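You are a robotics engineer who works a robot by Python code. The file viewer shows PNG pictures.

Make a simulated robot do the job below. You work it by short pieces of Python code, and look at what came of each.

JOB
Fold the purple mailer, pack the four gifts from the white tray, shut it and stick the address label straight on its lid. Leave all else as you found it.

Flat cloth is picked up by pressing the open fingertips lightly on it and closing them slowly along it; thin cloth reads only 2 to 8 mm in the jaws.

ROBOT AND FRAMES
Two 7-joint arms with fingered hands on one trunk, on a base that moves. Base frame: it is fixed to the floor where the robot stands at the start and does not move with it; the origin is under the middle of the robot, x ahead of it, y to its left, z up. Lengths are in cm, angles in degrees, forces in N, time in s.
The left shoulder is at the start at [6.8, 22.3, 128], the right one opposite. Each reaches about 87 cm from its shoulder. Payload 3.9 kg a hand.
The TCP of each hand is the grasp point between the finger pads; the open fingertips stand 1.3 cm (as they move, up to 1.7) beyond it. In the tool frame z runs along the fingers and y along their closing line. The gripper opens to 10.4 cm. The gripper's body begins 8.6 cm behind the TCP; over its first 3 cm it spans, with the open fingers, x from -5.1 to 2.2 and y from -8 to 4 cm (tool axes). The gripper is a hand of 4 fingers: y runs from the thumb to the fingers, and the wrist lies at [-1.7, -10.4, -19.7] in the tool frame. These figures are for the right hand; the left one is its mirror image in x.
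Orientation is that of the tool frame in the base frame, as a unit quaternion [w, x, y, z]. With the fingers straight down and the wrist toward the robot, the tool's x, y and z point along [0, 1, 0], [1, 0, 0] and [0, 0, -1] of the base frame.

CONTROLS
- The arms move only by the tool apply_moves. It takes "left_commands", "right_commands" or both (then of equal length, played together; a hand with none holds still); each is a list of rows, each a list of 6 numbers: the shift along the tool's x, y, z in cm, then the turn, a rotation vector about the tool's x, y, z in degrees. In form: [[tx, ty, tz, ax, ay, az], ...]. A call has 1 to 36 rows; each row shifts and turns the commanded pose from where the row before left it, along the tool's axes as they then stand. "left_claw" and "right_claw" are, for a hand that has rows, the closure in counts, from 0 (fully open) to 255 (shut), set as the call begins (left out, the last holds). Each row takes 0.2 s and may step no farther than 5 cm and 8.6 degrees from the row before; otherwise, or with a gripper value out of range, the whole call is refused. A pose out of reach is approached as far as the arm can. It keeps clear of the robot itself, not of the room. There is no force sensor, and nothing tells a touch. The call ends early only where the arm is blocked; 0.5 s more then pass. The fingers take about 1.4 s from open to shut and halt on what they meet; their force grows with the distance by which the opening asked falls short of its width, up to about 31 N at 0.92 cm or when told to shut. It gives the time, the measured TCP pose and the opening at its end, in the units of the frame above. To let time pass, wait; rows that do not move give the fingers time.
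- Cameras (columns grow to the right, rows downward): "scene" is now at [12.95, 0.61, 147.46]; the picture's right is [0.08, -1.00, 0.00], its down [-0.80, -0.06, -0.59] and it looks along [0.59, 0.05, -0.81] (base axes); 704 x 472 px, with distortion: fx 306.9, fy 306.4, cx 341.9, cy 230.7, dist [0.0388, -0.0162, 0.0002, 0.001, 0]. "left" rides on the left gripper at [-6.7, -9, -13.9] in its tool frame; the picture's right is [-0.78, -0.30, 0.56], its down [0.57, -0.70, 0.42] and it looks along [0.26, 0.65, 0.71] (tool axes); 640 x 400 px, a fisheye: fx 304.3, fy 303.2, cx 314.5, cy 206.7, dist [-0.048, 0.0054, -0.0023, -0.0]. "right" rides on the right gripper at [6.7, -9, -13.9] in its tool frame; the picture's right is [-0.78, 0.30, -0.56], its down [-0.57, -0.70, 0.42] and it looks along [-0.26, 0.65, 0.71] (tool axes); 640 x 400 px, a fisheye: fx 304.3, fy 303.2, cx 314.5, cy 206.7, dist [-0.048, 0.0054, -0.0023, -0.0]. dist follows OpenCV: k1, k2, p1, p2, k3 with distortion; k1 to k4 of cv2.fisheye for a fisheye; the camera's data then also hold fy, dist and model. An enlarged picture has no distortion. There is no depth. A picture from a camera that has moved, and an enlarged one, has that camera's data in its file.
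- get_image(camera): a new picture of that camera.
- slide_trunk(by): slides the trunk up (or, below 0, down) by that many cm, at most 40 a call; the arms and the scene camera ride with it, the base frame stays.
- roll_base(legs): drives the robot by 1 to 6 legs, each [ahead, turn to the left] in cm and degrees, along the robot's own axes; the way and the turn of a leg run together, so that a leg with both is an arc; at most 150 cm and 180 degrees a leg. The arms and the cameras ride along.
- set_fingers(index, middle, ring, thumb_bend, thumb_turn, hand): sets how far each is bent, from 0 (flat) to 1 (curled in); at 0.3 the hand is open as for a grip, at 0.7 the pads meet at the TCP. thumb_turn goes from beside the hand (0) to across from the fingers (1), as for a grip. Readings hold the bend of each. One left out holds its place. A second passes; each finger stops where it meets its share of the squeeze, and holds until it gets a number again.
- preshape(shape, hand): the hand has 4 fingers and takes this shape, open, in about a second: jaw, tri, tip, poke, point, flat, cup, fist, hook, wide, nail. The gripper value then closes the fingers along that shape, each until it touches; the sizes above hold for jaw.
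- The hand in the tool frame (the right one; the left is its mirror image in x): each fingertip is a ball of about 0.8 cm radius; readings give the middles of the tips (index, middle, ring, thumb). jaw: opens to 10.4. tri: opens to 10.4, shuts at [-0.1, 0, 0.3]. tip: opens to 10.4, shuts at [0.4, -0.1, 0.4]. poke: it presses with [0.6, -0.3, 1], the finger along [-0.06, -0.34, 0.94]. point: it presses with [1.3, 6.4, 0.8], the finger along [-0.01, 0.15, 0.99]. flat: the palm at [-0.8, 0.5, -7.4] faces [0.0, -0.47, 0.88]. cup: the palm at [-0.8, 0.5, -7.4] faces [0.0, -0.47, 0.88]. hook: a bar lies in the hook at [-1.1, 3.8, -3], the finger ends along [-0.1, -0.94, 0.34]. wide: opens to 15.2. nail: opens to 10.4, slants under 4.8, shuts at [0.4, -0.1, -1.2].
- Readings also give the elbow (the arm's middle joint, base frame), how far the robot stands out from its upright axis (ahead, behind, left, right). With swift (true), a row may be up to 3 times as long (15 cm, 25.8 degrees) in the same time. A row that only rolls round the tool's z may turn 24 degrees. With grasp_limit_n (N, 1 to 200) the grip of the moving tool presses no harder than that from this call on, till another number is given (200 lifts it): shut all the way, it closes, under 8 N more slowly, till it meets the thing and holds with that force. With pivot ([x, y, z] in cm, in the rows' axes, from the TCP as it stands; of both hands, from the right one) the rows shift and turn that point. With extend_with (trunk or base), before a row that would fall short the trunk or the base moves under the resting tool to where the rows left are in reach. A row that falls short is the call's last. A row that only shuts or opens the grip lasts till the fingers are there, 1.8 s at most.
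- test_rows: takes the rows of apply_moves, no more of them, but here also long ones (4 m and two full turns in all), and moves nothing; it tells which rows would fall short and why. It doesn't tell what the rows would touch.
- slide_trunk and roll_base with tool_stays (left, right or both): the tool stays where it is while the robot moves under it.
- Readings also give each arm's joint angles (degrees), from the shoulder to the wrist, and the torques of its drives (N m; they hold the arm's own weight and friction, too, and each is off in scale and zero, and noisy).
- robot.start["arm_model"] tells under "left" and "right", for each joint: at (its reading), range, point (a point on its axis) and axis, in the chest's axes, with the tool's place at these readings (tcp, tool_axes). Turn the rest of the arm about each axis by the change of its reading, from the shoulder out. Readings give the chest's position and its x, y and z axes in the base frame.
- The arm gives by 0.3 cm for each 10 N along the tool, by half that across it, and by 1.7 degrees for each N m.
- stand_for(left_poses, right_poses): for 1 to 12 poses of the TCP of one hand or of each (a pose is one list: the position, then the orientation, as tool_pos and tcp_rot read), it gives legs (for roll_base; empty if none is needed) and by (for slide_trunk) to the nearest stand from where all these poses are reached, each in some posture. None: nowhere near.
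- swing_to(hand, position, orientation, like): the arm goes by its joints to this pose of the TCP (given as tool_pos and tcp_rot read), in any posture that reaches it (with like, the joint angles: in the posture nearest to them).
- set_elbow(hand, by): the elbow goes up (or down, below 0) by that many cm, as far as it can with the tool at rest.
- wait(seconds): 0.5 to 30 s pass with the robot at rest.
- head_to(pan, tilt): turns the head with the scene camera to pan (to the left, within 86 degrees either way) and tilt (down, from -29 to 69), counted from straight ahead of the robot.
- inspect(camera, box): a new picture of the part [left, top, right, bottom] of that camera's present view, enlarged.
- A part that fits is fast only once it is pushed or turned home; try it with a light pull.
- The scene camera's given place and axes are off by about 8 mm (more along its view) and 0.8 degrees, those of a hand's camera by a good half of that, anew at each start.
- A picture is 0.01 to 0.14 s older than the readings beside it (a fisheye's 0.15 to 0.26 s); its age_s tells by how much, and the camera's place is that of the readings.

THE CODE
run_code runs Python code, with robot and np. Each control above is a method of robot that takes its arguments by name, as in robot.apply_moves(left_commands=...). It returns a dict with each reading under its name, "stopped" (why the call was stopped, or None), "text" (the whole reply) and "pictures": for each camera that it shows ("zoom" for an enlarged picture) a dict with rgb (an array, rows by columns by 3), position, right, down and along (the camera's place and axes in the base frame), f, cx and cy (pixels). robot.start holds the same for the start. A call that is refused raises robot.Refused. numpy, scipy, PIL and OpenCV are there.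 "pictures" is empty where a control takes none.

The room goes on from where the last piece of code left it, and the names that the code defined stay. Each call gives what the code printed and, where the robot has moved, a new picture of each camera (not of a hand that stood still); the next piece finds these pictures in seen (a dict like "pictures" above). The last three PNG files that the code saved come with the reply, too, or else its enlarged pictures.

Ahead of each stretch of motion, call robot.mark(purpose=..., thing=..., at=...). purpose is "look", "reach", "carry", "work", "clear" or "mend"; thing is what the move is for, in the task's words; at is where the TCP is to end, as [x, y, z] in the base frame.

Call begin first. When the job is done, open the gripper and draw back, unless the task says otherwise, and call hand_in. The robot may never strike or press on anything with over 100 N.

Request:
begin()

```text
The code runs in /workdir/runs/start0.
clock: 0.0
left_tool_pos: [44.57, 54.02, 108.46]
left_tcp_rot: [0.0, 0.707, 0.707, -0.001]
left_gripper_width: 10.38
left_shape: jaw
left_bend: [0.3, 0.3, 0.3, 0.3, 0.98]
left_fingertips: [[-1.19, 5.88, 0.32], [1.15, 5.99, 0.4], [3.58, 6.01, 0.02], [0.04, -5.94, 0.1]]
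left_joint angles: [-6.2, 46.5, 35.8, 115.8, 57.2, -90.2, -4.1]
left_joint torques: [5.78, 12.43, 6.25, 5.49, -0.42, 0.7, -0.03]
left_elbow: [6.4, 44.47, 109.17]
right_tool_pos: [41.53, -57.25, 102.06]
right_tcp_rot: [-0.001, 0.707, 0.707, 0.0]
right_gripper_width: 10.36
right_shape: jaw
right_bend: [0.3, 0.3, 0.3, 0.3, 0.98]
right_fingertips: [[1.13, 5.95, 0.32], [-1.12, 5.99, 0.37], [-3.58, 5.88, -0.06], [0.05, -6.0, 0.13]]
right_joint angles: [-10.2, 38.5, 38.8, 112.2, 54.3, -86.2, -15.1]
right_joint torques: [5.21, 12.46, 6.14, 7.21, -0.56, 0.57, -0.04]
right_elbow: [4.21, -42.06, 106.59]
trunk travel left (down, up): [-73.2, 20.7]
robot x, y, heading: [0.09, 0.07, 0.2]
stands out: [52.3, 23.5, 59.2, 63.0]
chest position: [-0.0, -0.12, 127.91]
chest axes: [[1.0, 0.0, -0.0001], [0.0, 1.0, 0.0], [0.0001, 0.0, 1.0]]
head pan, tilt: [4.4, 53.7]
at 0 s; pictures: scene, right, left
```

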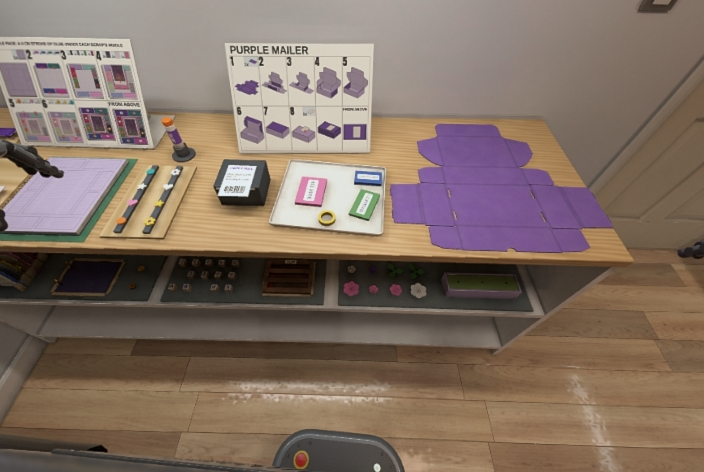

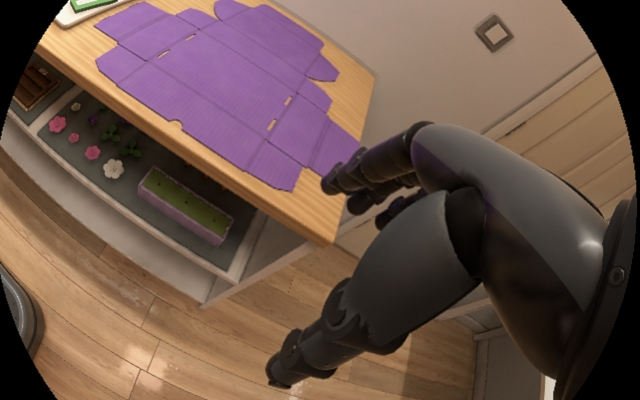

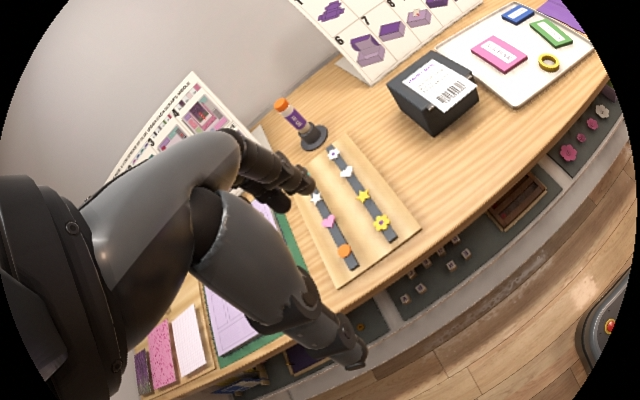

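```python
from PIL import Image
import json
print(robot.start.keys())
r=robot.inspect(camera="scene", box=[220,35,380,160])
print(r.keys(), r['text'])
z=r['pictures']['zoom']; print(z['rgb'].shape)
Image.fromarray(z['rgb']).save('card.png')
r=robot.inspect(camera="scene", box=[380,110,630,270])
Image.fromarray(r['pictures']['zoom']['rgb']).save('mailer.png')
r=robot.inspect(camera="scene", box=[205,145,395,245])
Image.fromarray(r['pictures']['zoom']['rgb']).save('tray.png')
```

```text
dict_keys(['stopped', 'text', 'clock', 'left_tool_pos', 'left_tcp_rot', 'left_gripper_width', 'left_shape', 'left_bend', 'left_fingertips', 'left_joint angles', 'left_joint torques', 'left_elbow', 'right_tool_pos', 'right_tcp_rot', 'right_gripper_width', 'right_shape', 'right_bend', 'right_fingertips', 'right_joint angles', 'right_joint torques', 'right_elbow', 'trunk travel left (down, up)', 'robot x, y, heading', 'stands out', 'chest position', 'chest axes', 'head pan, tilt', 'pictures', 'arm_model'])
dict_keys(['stopped', 'text', '3.85 times; it has an f, cx and cy of its own', 'pictures']) 3.85 times; it has an f, cx and cy of its own
(474, 704, 3)
at 0 s; pictures: card.png, mailer.png, tray.png
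```

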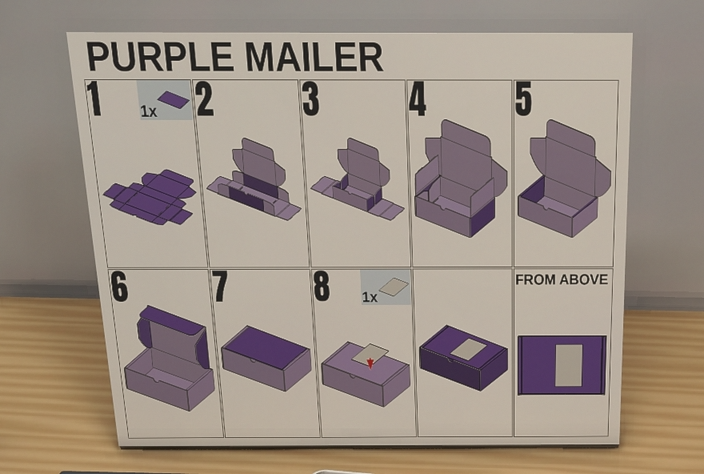

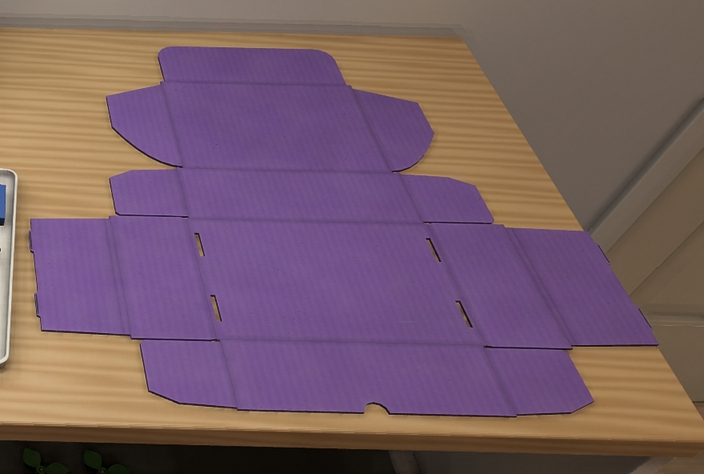

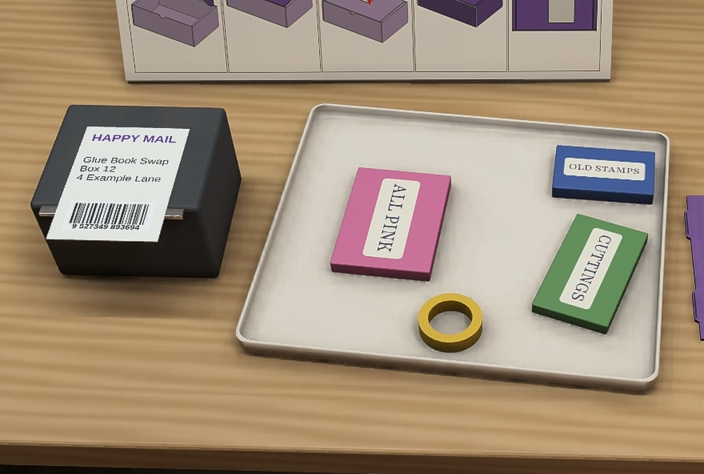

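```python
def zoom(cam,box,name,up=1):
    r=robot.inspect(camera=cam, box=box)
    z=r['pictures']['zoom']
    im=Image.fromarray(z['rgb'])
    if up!=1: im=im.resize((int(im.width*up),int(im.height*up)),Image.LANCZOS)
    im.save(name); return z
z=zoom('scene',[226,52,320,105],'a.png',1.8)
z=zoom('scene',[285,52,375,105],'b.png',1.8)
z=zoom('scene',[230,100,375,152],'c.png',1.8)
print({k:v for k,v in z.items() if k!='rgb'})
print(robot.start['arm_model'])
```

```text
{'position': array([ 12.95,   0.61, 147.46]), 'right': array([ 0.0765, -0.9971,  0.    ]), 'down': array([-0.804 , -0.0617, -0.5915]), 'along': array([ 0.5897,  0.0452, -0.8063]), 'f': 1497.7, 'cx': 542.8, 'cy': 745.3, 'age_s': 0.04}
{'left': {'at': [-6.18, 46.52, 35.82, 115.79, 57.23, -90.23, -4.07], 'range': [[-66.0, 170.0], [-23.0, 147.0], [-147.0, 147.0], [2.0, 144.0], [-164.0, 164.0], [-115.0, 115.0], [-172.0, 172.0]], 'point': [[6.99, 15.35, 0.01], [6.77, 22.3, 0.02], [5.95, 28.58, -5.91], [6.55, 44.52, -18.73], [16.04, 47.79, -13.54], [34.11, 55.58, 0.18], [37.42, 55.58, -4.22]], 'axis': [[0.0, -0.9553, -0.2955], [0.9942, 0.0318, -0.1028], [0.0938, -0.7242, 0.6832], [0.5391, -0.54, -0.6463], [-0.7944, -0.0711, -0.6032], [0.0565, -0.9975, 0.0431], [-0.6016, 0.0004, 0.7988]], 'slides': [False, False, False, False, False, False, False], 'tcp': [44.55, 53.89, -19.48], 'tool_axes': [[0.0001, 1.0, -0.0004], [1.0, -0.0001, -0.0003], [-0.0003, -0.0004, -1.0]]}, 'right': {'at': [-10.18, 38.55, 38.83, 112.15, 54.28, -86.17, -15.08], 'range': [[-66.0, 170.0], [-23.0, 147.0], [-147.0, 147.0], [2.0, 144.0], [-164.0, 164.0], [-115.0, 115.0], [-172.0, 172.0]], 'point': [[6.99, -15.35, 0.01], [6.62, -22.3, 0.04], [5.2, -27.66, -6.63], [4.27, -41.78, -21.41], [13.55, -46.91, -17.5], [31.03, -58.87, -6.26], [34.35,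 -58.87, -10.65]], 'axis': [[0.0, -0.9553, 0.2955], [-0.9843, 0.0522, 0.1687], [-0.1645, -0.6188, -0.7681], [-0.5671, -0.5778, 0.5869], [0.8095, -0.2596, 0.5266], [-0.2077, -0.9656, -0.1566], [0.6019, 0.0, -0.7986]], 'slides': [False, False, False, False, False, False, False], 'tcp': [41.48, -57.19, -25.91], 'tool_axes': [[-0.0001, 1.0, 0.0], [1.0, 0.0001, 0.0001], [0.0001, 0.0, -1.0]]}}
at 0 s; pictures: a.png, b.png, c.png
```

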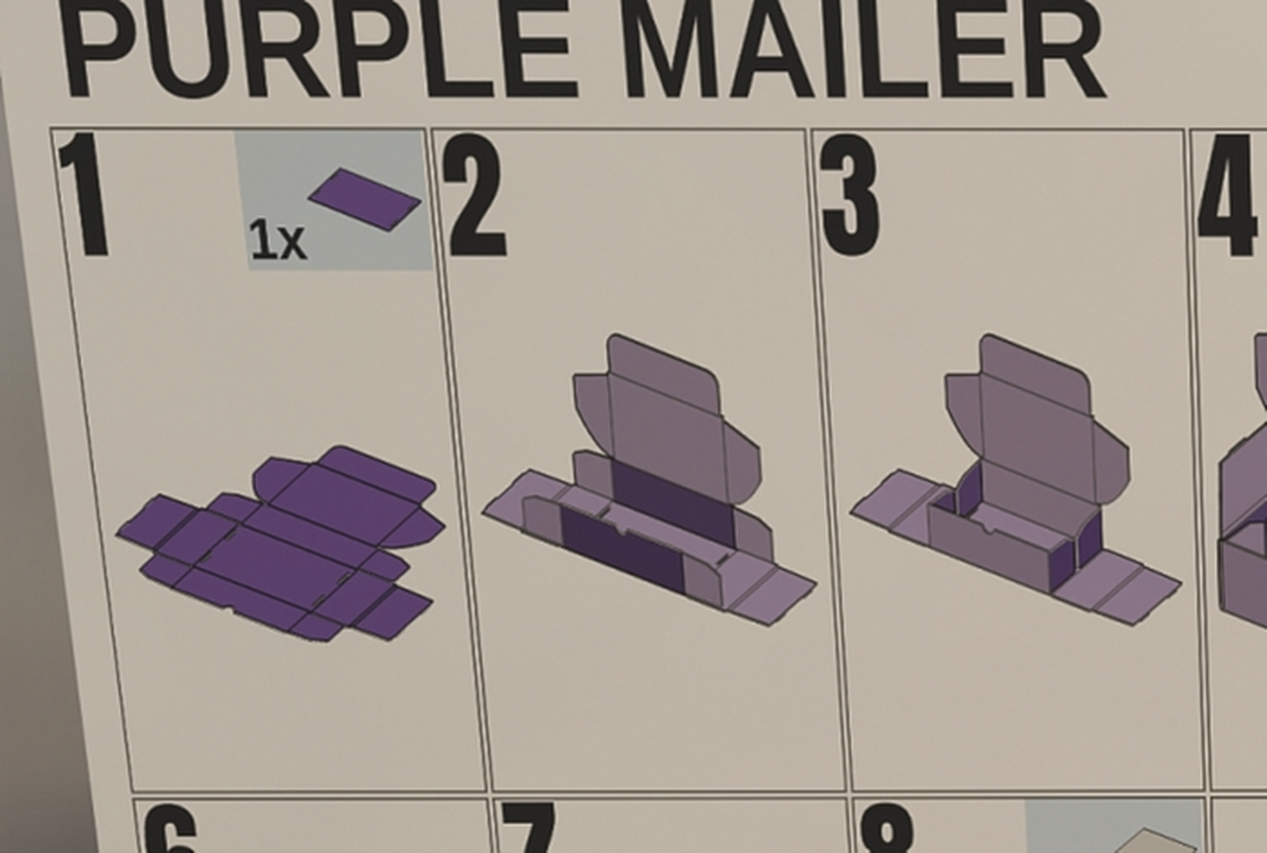

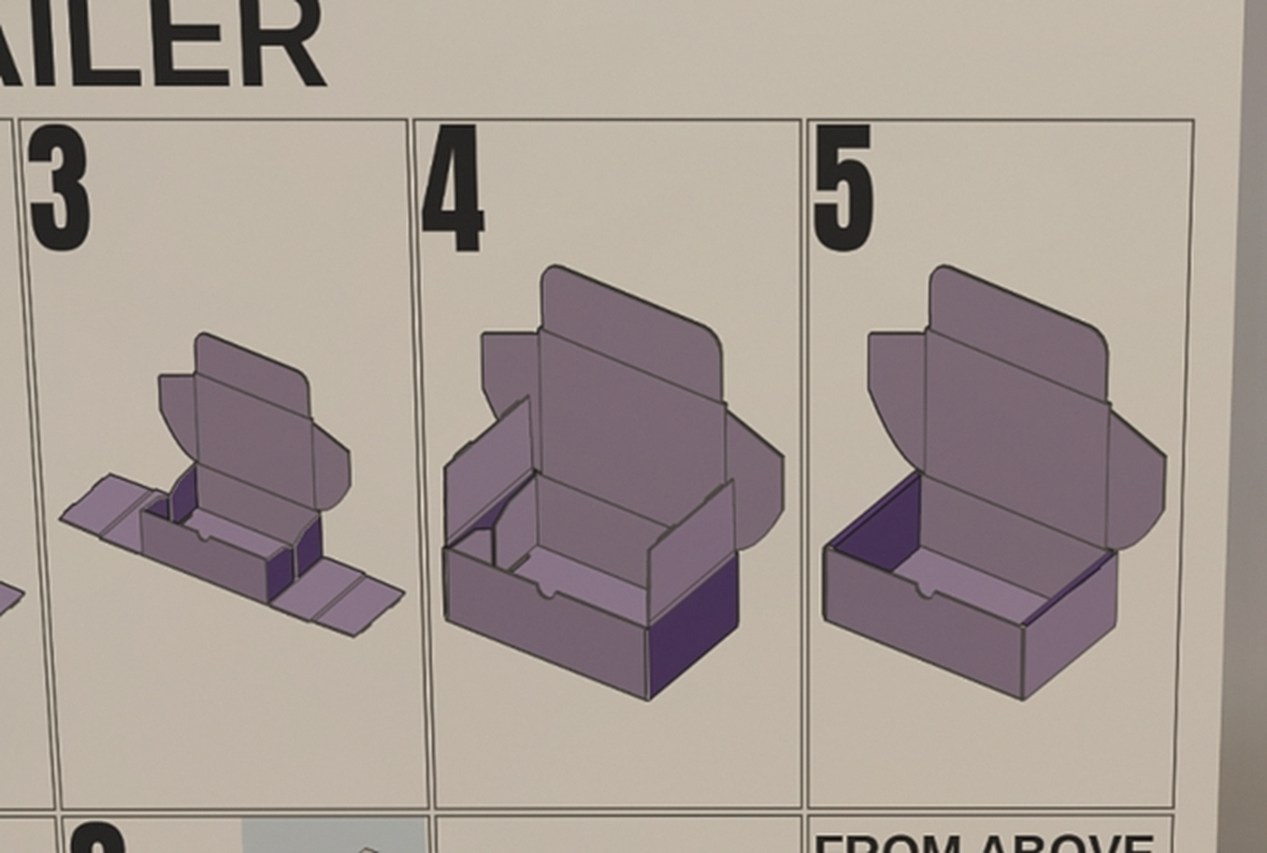

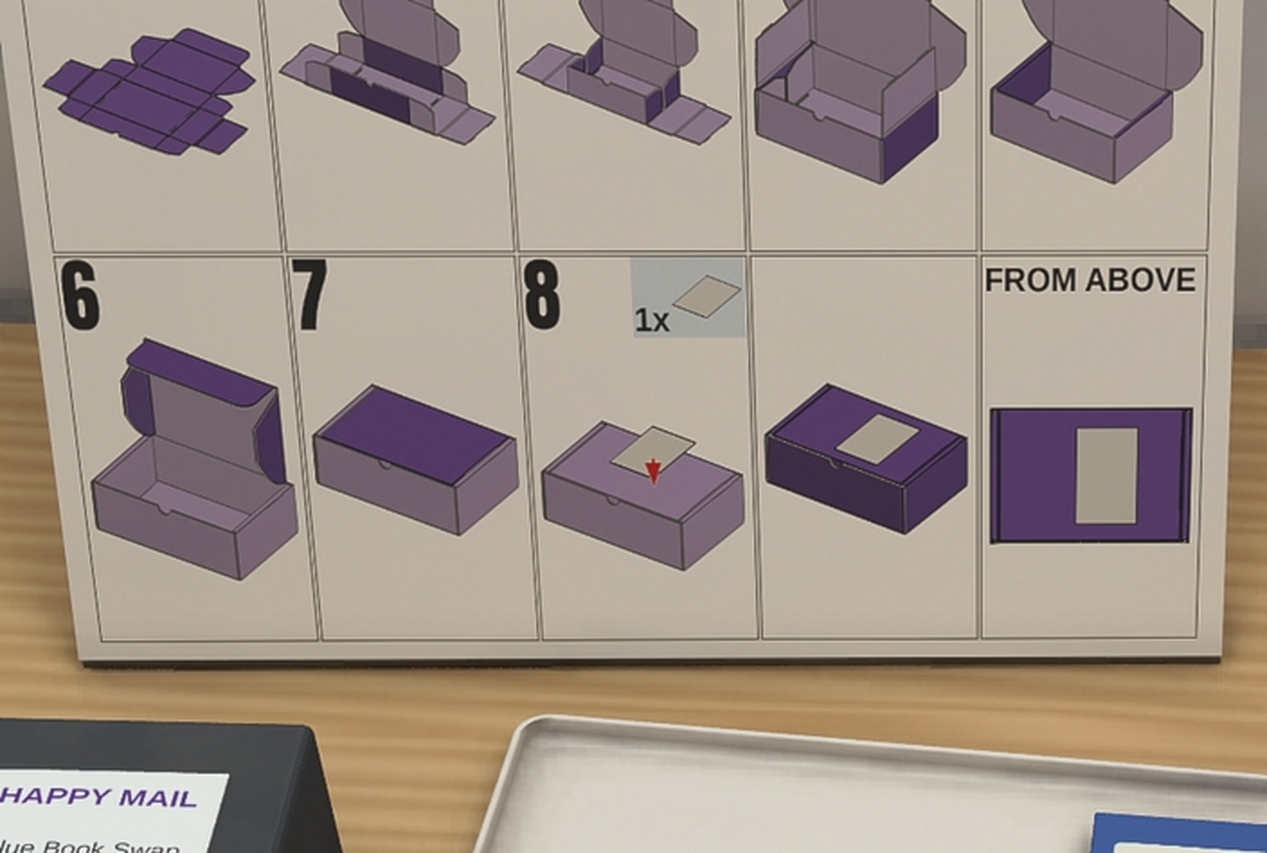

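```python
import cv2, pickle
from scipy.spatial.transform import Rotation as Rot
P0=robot.start['pictures']
for k,v in P0.items(): print(k,{a:b for a,b in v.items() if a!='rgb'})
zs=zoom('scene',[380,110,630,270],'a.png',2)
zr=zoom('right',[70,0,390,220],'b.png',2)
print({k:v for k,v in zs.items() if k!='rgb'}, zs['rgb'].shape)
print({k:v for k,v in zr.items() if k!='rgb'}, zr['rgb'].shape)
```

```text
scene {'position': array([ 12.95,   0.61, 147.46]), 'right': array([ 0.0765, -0.9971,  0.    ]), 'down': array([-0.804 , -0.0617, -0.5915]), 'along': array([ 0.5897,  0.0452, -0.8063]), 'f': 306.9, 'cx': 341.9, 'cy': 230.7, 'fy': 306.4, 'dist': array([ 0.0388, -0.0162,  0.0002,  0.001 ,  0.    ]), 'model': 'radial', 'age_s': 0.04}
right {'position': array([ 32.49, -50.57, 115.94]), 'right': array([ 0.2968, -0.7755,  0.5573]), 'down': array([-0.7001, -0.5736, -0.4252]), 'along': array([ 0.6494, -0.2639, -0.7131]), 'f': 304.3, 'cx': 314.5, 'cy': 206.7, 'fy': 303.2, 'dist': array([-0.048 ,  0.0054, -0.0023, -0.    ]), 'model': 'fisheye', 'age_s': 0.223}
left {'position': array([ 35.68,  47.24, 122.37]), 'right': array([-0.2965, -0.7764, -0.5561]), 'down': array([-0.7021,  0.5719, -0.4242]), 'along': array([ 0.6474,  0.2646, -0.7147]), 'f': 304.3, 'cx': 314.5, 'cy': 206.7, 'fy': 303.2, 'dist': array([-0.048 ,  0.0054, -0.0023, -0.    ]), 'model': 'fisheye', 'age_s': 0.178}
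{'position': array([ 12.95,   0.61, 147.46]), 'right': array([ 0.0765, -0.9971,  0.    ]), 'down': array([-0.804 , -0.0617, -0.5915]), 'along': array([ 0.5897,  0.0452, -0.8063]), 'f': 887.2, 'cx': -109.3, 'cy': 353.5, 'age_s': 0.04} (474, 704, 3)
{'position': array([ 32.49, -50.57, 115.94]), 'right': array([ 0.2968, -0.7755,  0.5573]), 'down': array([-0.7001, -0.5736, -0.4252]), 'along': array([ 0.6494, -0.2639, -0.7131]), 'f': 341.4, 'cx': 532.3, 'cy': 535.6, 'age_s': 0.223} (640, 640, 3)
at 0 s; pictures: a.png, b.png
```

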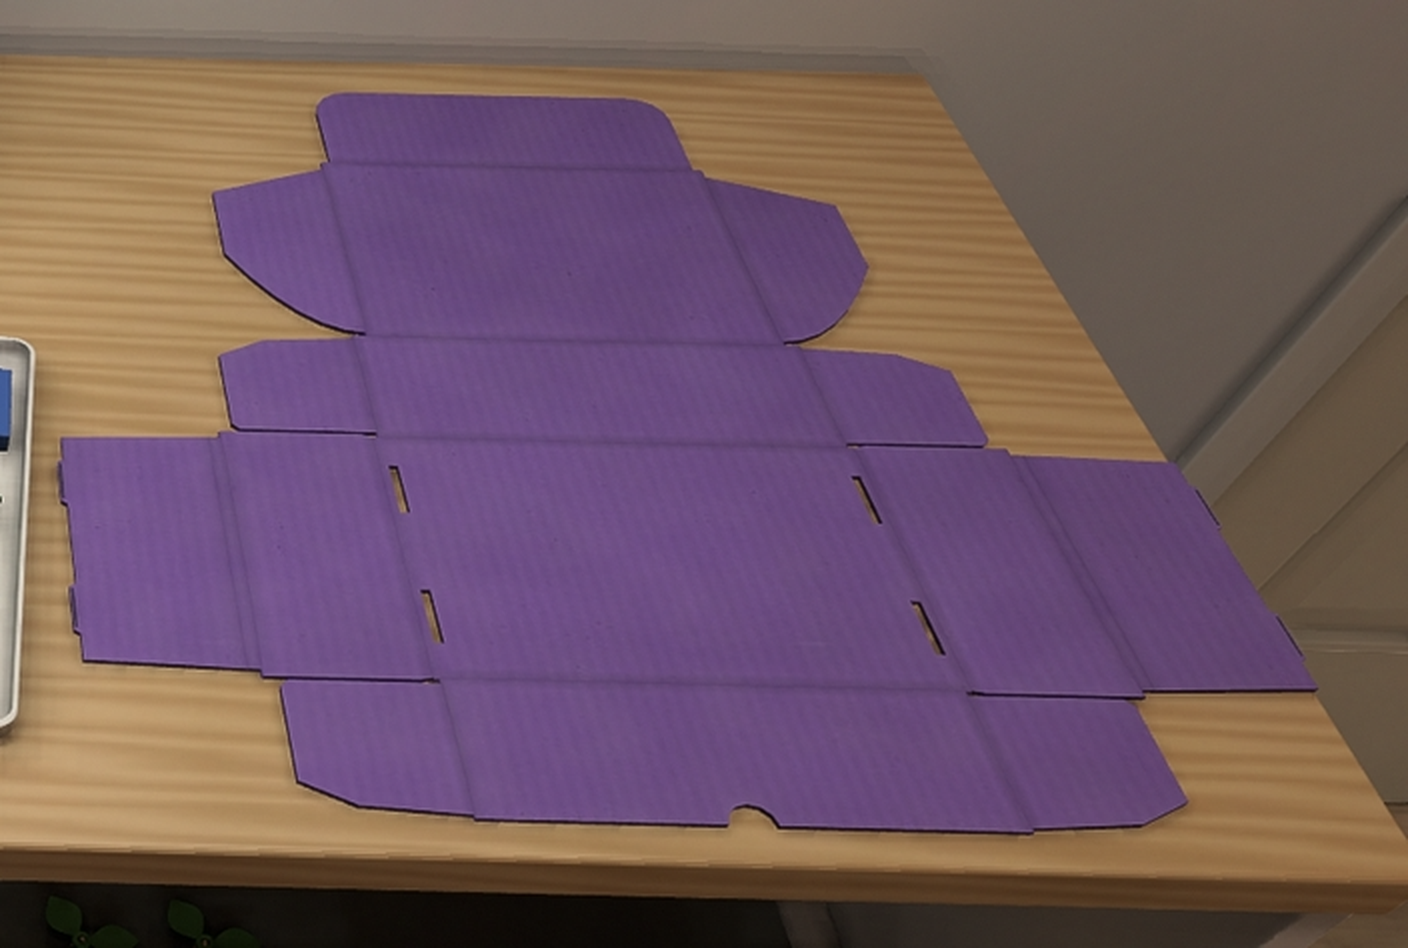

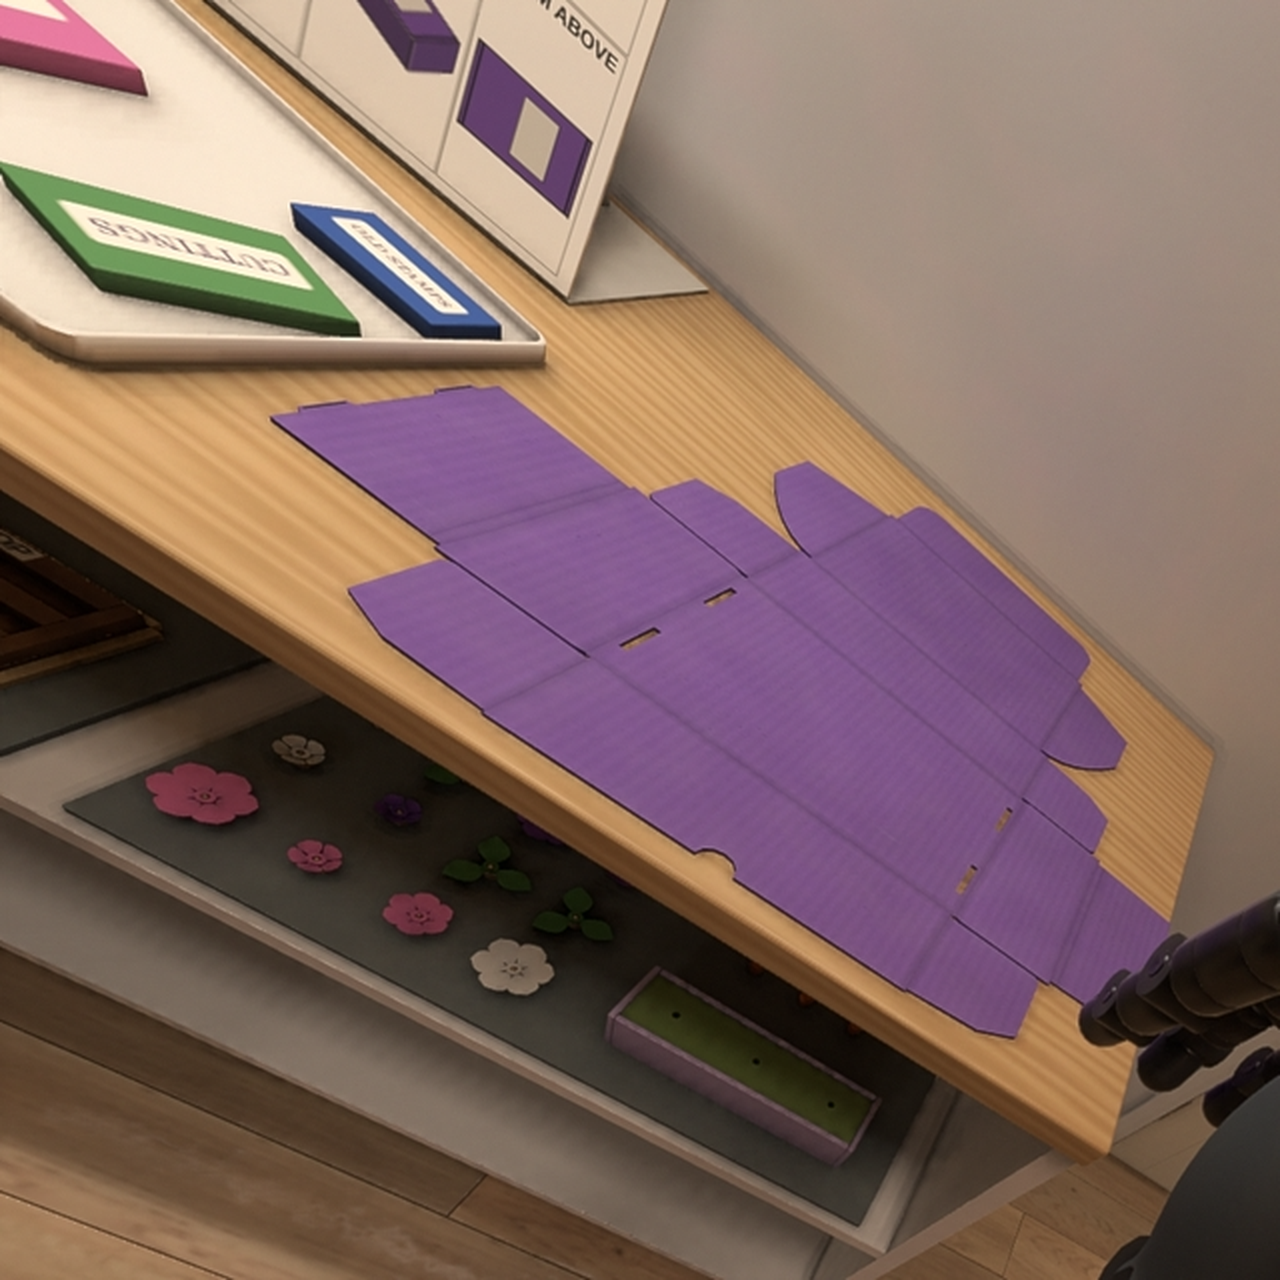

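```python
def ray(c,u,v,up=1):
    if up!=1:
        u=(u+0.5)/up-0.5; v=(v+0.5)/up-0.5
    m=c.get('model')
    if m=='radial':
        K=np.array([[c['f'],0,c['cx']],[0,c['fy'],c['cy']],[0,0,1]])
        x,y=cv2.undistortPoints(np.array([[[u,v]]],float),K,np.array(c['dist'],float))[0,0]
    elif m=='fisheye':
        K=np.array([[c['f'],0,c['cx']],[0,c['fy'],c['cy']],[0,0,1]])
        x,y=cv2.fisheye.undistortPoints(np.array([[[u,v]]],float),K,np.array(c['dist'],float))[0,0]
    else:
        x=(u-c['cx'])/c['f']; y=(v-c['cy'])/c['f']
    d=np.array(c['right'])*x+np.array(c['down'])*y+np.array(c['along'])
    return np.array(c['position'],float), d/np.linalg.norm(d)
def onz(c,u,v,z,up=1):
    o,d=ray(c,u,v,up); return o+d*(z-o[2])/d[2]
def tri(rays):
    A=np.zeros((3,3));b=np.zeros(3)
    for o,d in rays:
        M=np.eye(3)-np.outer(d,d);A+=M;b+=M@o
    p=np.linalg.solve(A,b)
    return p,[round(float(np.linalg.norm((np.eye(3)-np.outer(d,d))@(p-o))),2) for o,d in rays]
def proj(c,p,up=1):
    p=np.atleast_2d(np.array(p,float))-np.array(c['position'])
    q=np.stack([p@np.array(c['right']),p@np.array(c['down']),p@np.array(c['along'])],1)
    m=c.get('model')
    if m=='radial':
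        K=np.array([[c['f'],0,c['cx']],[0,c['fy'],c['cy']],[0,0,1]])
        uv=cv2.projectPoints(q,np.zeros(3),np.zeros(3),K,np.array(c['dist'],float))[0][:,0]
    elif m=='fisheye':
        K=np.array([[c['f'],0,c['cx']],[0,c['fy'],c['cy']],[0,0,1]])
        uv=cv2.fisheye.projectPoints(q[None],np.zeros(3),np.zeros(3),K,np.array(c['dist'],float))[0][0]
    else:
        uv=np.stack([q[:,0]/q[:,2]*c['f']+c['cx'],q[:,1]/q[:,2]*c['f']+c['cy']],1)
    return (uv+0.5)*up-0.5
np.set_printoptions(precision=2,suppress=True,linewidth=160)
pairs={'Lin_front':((84,660),(272,418)),'Lin_back':((62,437),(499,387)),'FLear':((297,781),(349,593)),'FLear2':((358,805),(384,637)),
'FwallL':((475,818),(483,711)),'FwallR':((1033,831),(906,989)),'FRear':((1187,802),(1016,1036)),'slotLF':((433,616),(640,638)),'slotLB':((399,489),(720,597)),
'slotRF':((928,627),(966,880)),'slotRB':((866,499),(1004,818)),'Lflap':((213,194),(808,462)),'Rflap':((867,267),(1115,768))}
for k,(a,b) in pairs.items():
    print(k,*tri([ray(zs,*a,2),ray(zr,*b,2)]))
```

```text
Lin_front [65.31 -9.68 82.6 ] [0.9, 0.9]
Lin_back [79.74 -8.99 82.78] [0.99, 0.99]
FLear [ 59.31 -18.95  82.32] [0.82, 0.82]
FLear2 [ 58.26 -21.51  82.36] [0.87, 0.87]
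FwallL [ 57.97 -26.53  82.44] [0.91, 0.91]
FwallR [ 59.41 -50.99  82.29] [1.05, 1.05]
FRear [ 61.44 -58.32  82.46] [1.13, 1.13]
slotLF [ 69.25 -26.35  82.71] [1.0, 1.0]
slotLB [ 77.5  -25.89  82.76] [1.07, 1.07]
slotRF [ 70.47 -49.82  82.67] [1.08, 1.08]
slotRB [ 78.48 -49.19  83.02] [1.22, 1.22]
Lflap [100.37 -18.3   82.92] [1.26, 1.26]
Rflap [ 96.2  -54.3   83.27] [1.31, 1.31]
at 0 s; pictures: none, as the robot has not moved
```

```python
def ortho(c,xr,yr,z,s=10,name=None,grid=5):
    xs=np.arange(xr[1],xr[0],-1/s); ys=np.arange(yr[1],yr[0],-1/s)
    X,Y=np.meshgrid(xs,ys,indexing='ij')
    uv=proj(c,np.stack([X.ravel(),Y.ravel(),np.full(X.size,z)],1)).reshape(X.shape+(2,)).astype(np.float32)
    im=cv2.remap(np.ascontiguousarray(c['rgb']),uv[...,0],uv[...,1],cv2.INTER_CUBIC)
    if grid:
        ov=im.copy()
        for x in np.arange(np.ceil(xr[0]/grid)*grid,xr[1],grid):
            r=int(round((xr[1]-x)*s)); cv2.line(ov,(0,r),(im.shape[1],r),(255,255,255),1); cv2.putText(im,'%g'%x,(0,r-2),0,0.45,(255,255,0),1);cv2.putText(ov,'%g'%x,(0,r-2),0,0.45,(255,255,0),1)
        for y in np.arange(np.ceil(yr[0]/grid)*grid,yr[1],grid):
            r=int(round((yr[1]-y)*s)); cv2.line(ov,(r,0),(r,im.shape[0]),(255,255,255),1); cv2.putText(im,'%g'%y,(r+2,12),0,0.45,(255,255,0),1);cv2.putText(ov,'%g'%y,(r+2,12),0,0.45,(255,255,0),1)
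        im=cv2.addWeighted(im,0.75,ov,0.25,0)
    if name: Image.fromarray(im).save(name)
    return im
ortho(P0['scene'],(45,125),(-80,55),82.5,10,'a.png')
ortho(zs,(50,120),(-75,0),82.5,16,'b.png')
for h in (15,25,35): print(onz(P0['scene'],340,430,h),onz(P0['scene'],275,465,h),onz(P0['scene'],402,465,h))
print(onz(P0['scene'],490,352,0),onz(P0['scene'],50,345,0))
```

```text
[21.13  1.96 15.  ] [ 9.68 23.17 15.  ] [ 13.01 -19.76  15.  ]
[20.51  1.86 25.  ] [ 9.93 21.47 25.  ] [ 13.01 -18.22  25.  ]
[19.9   1.76 35.  ] [10.18 19.77 35.  ] [ 13.01 -16.69  35.  ]
[ 57.32 -63.83   0.  ] [ 45.36 138.01   0.  ]
at 0 s; pictures: a.png, b.png
```

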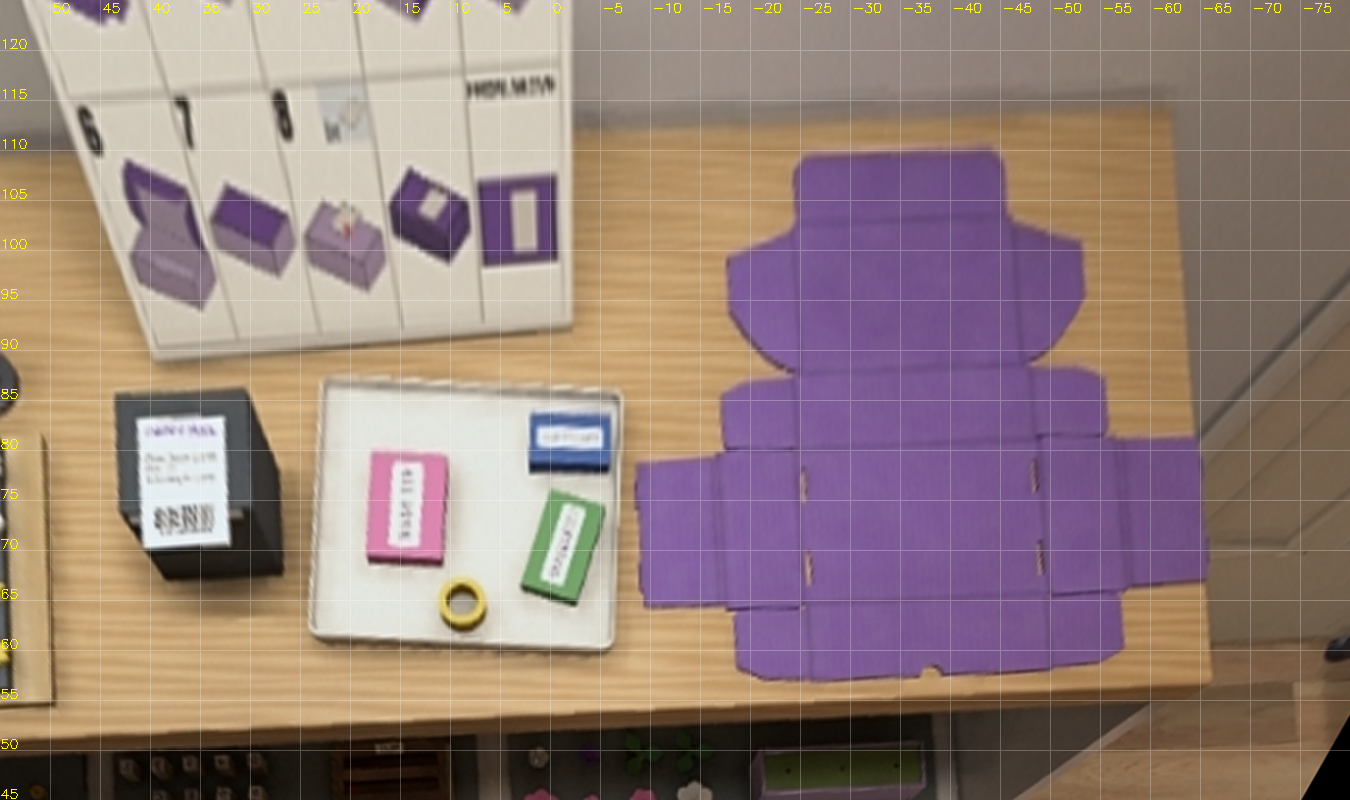

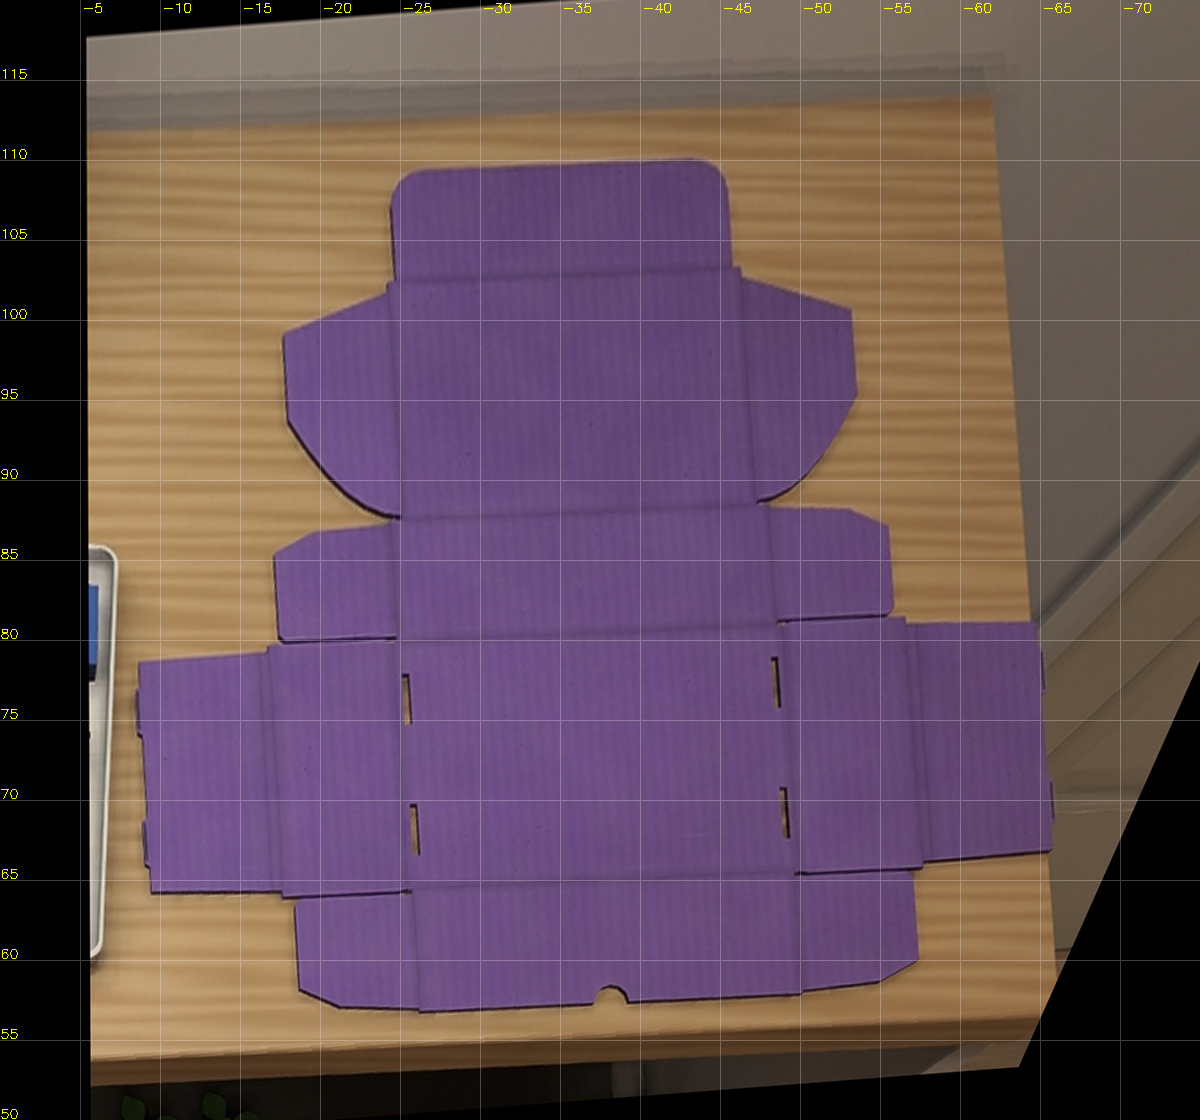

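```python
zf=zoom('right',[240,100,480,400],'a.png',1.5)
zl=zoom('left',[370,0,620,160],'b.png',2)
zp=zoom('scene',[205,150,285,215],'c.png',1.5)
```

```text
at 0 s; pictures: a.png, b.png, c.png
```

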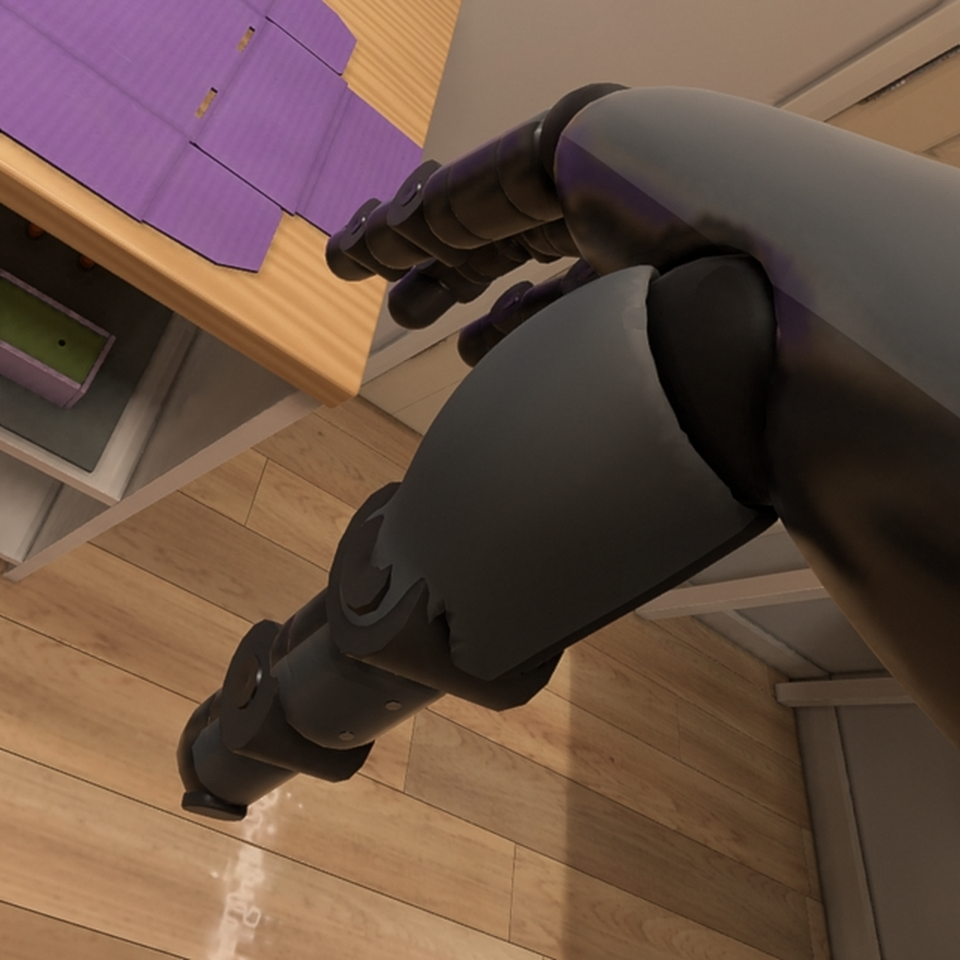

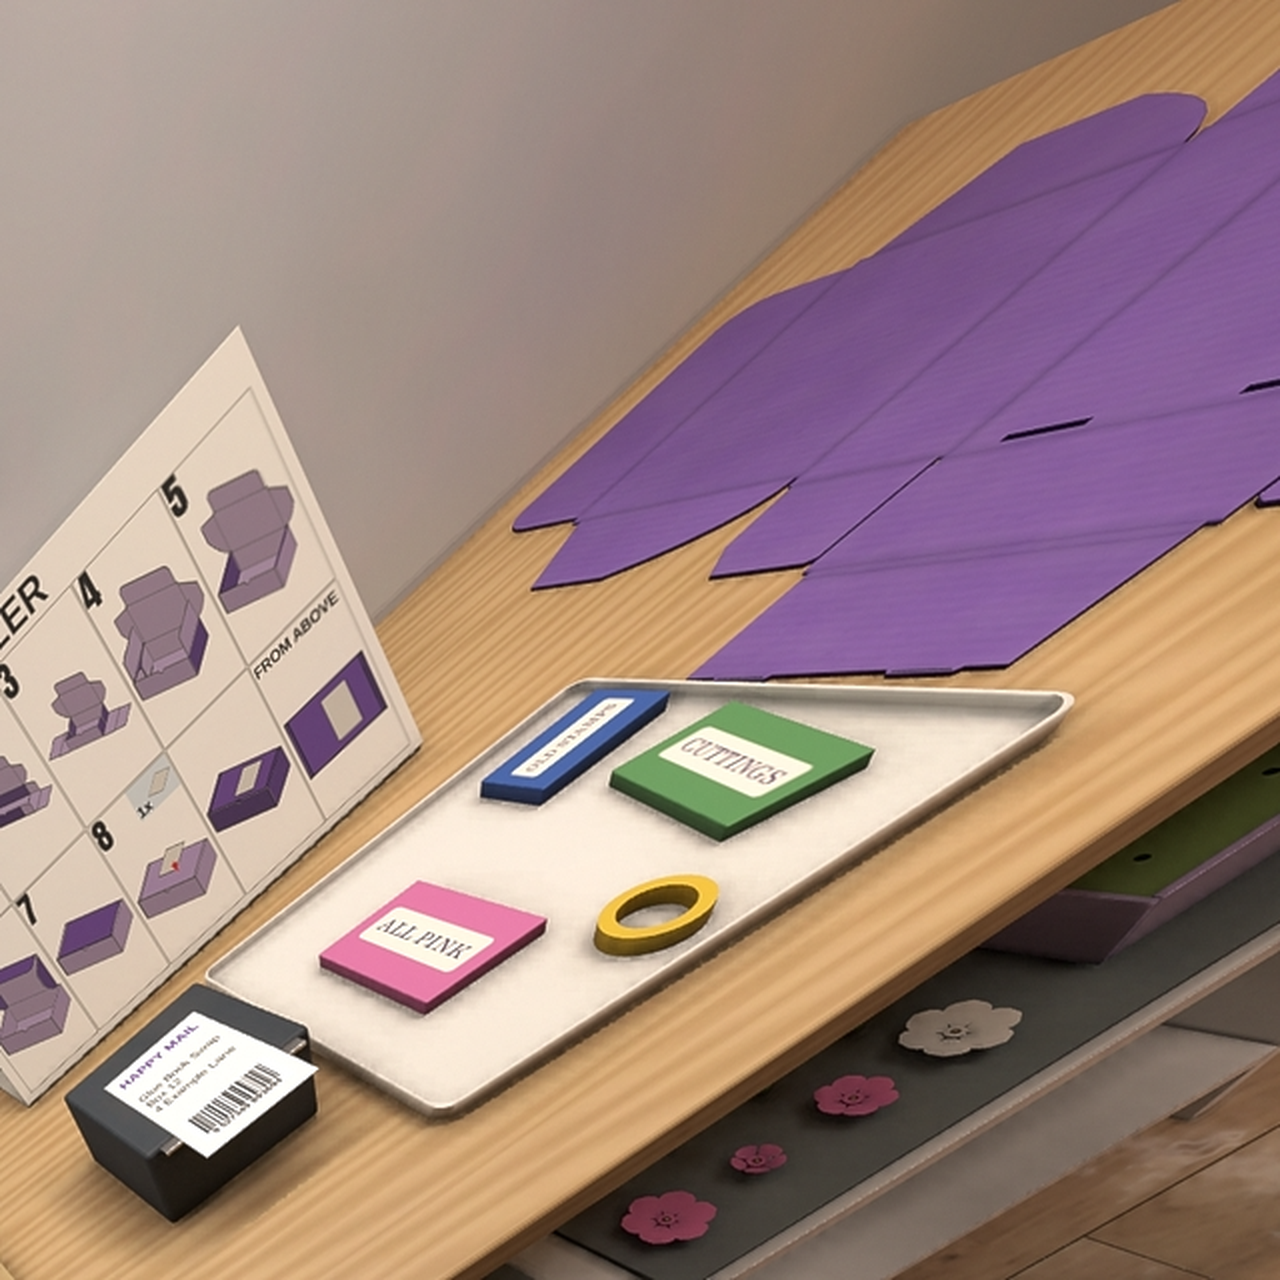

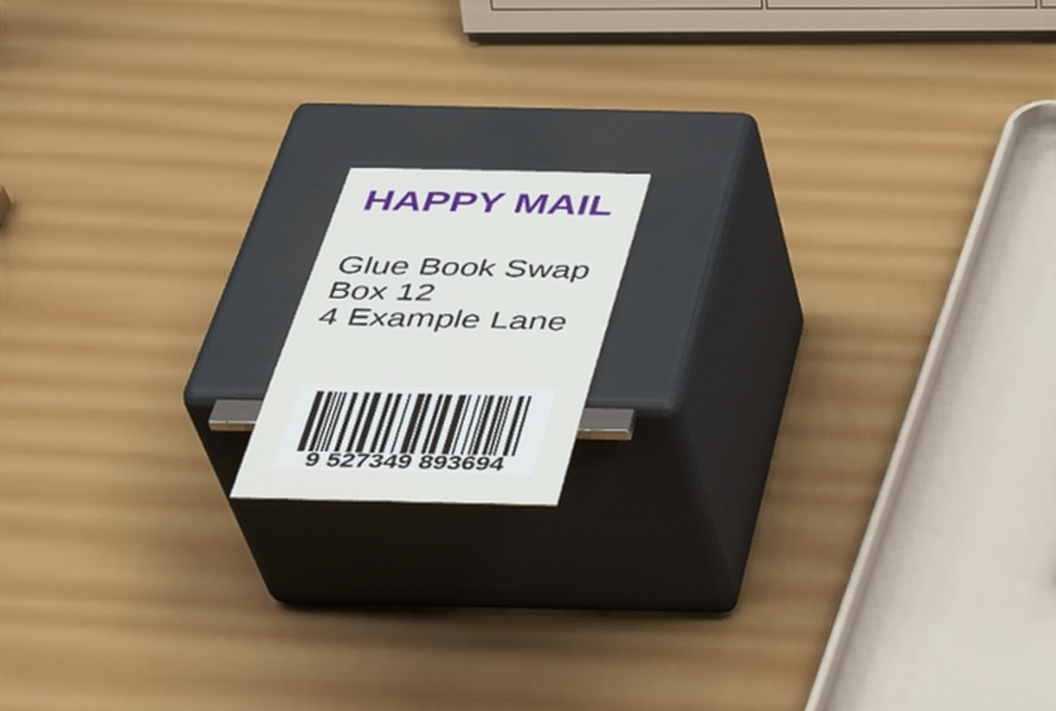

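```python
def ortho2(c,xr,yr,z,s,grid):
    im=ortho(c,xr,yr,z,s,None,grid)
    xs=np.arange(xr[1],xr[0],-1/s); ys=np.arange(yr[1],yr[0],-1/s)
    X,Y=np.meshgrid(xs,ys,indexing='ij')
    d=(np.stack([X,Y,np.full(X.shape,z)],-1)-c['position'])@c['along']
    im[d<5]=0
    return im
Image.fromarray(ortho2(P0['right'],(-80,140),(-240,40),0,4,20)).save('a.png')
Image.fromarray(ortho2(P0['scene'],(-20,140),(-240,200),0,3,20)).save('b.png')
```

```text
at 0 s; pictures: a.png, b.png
```

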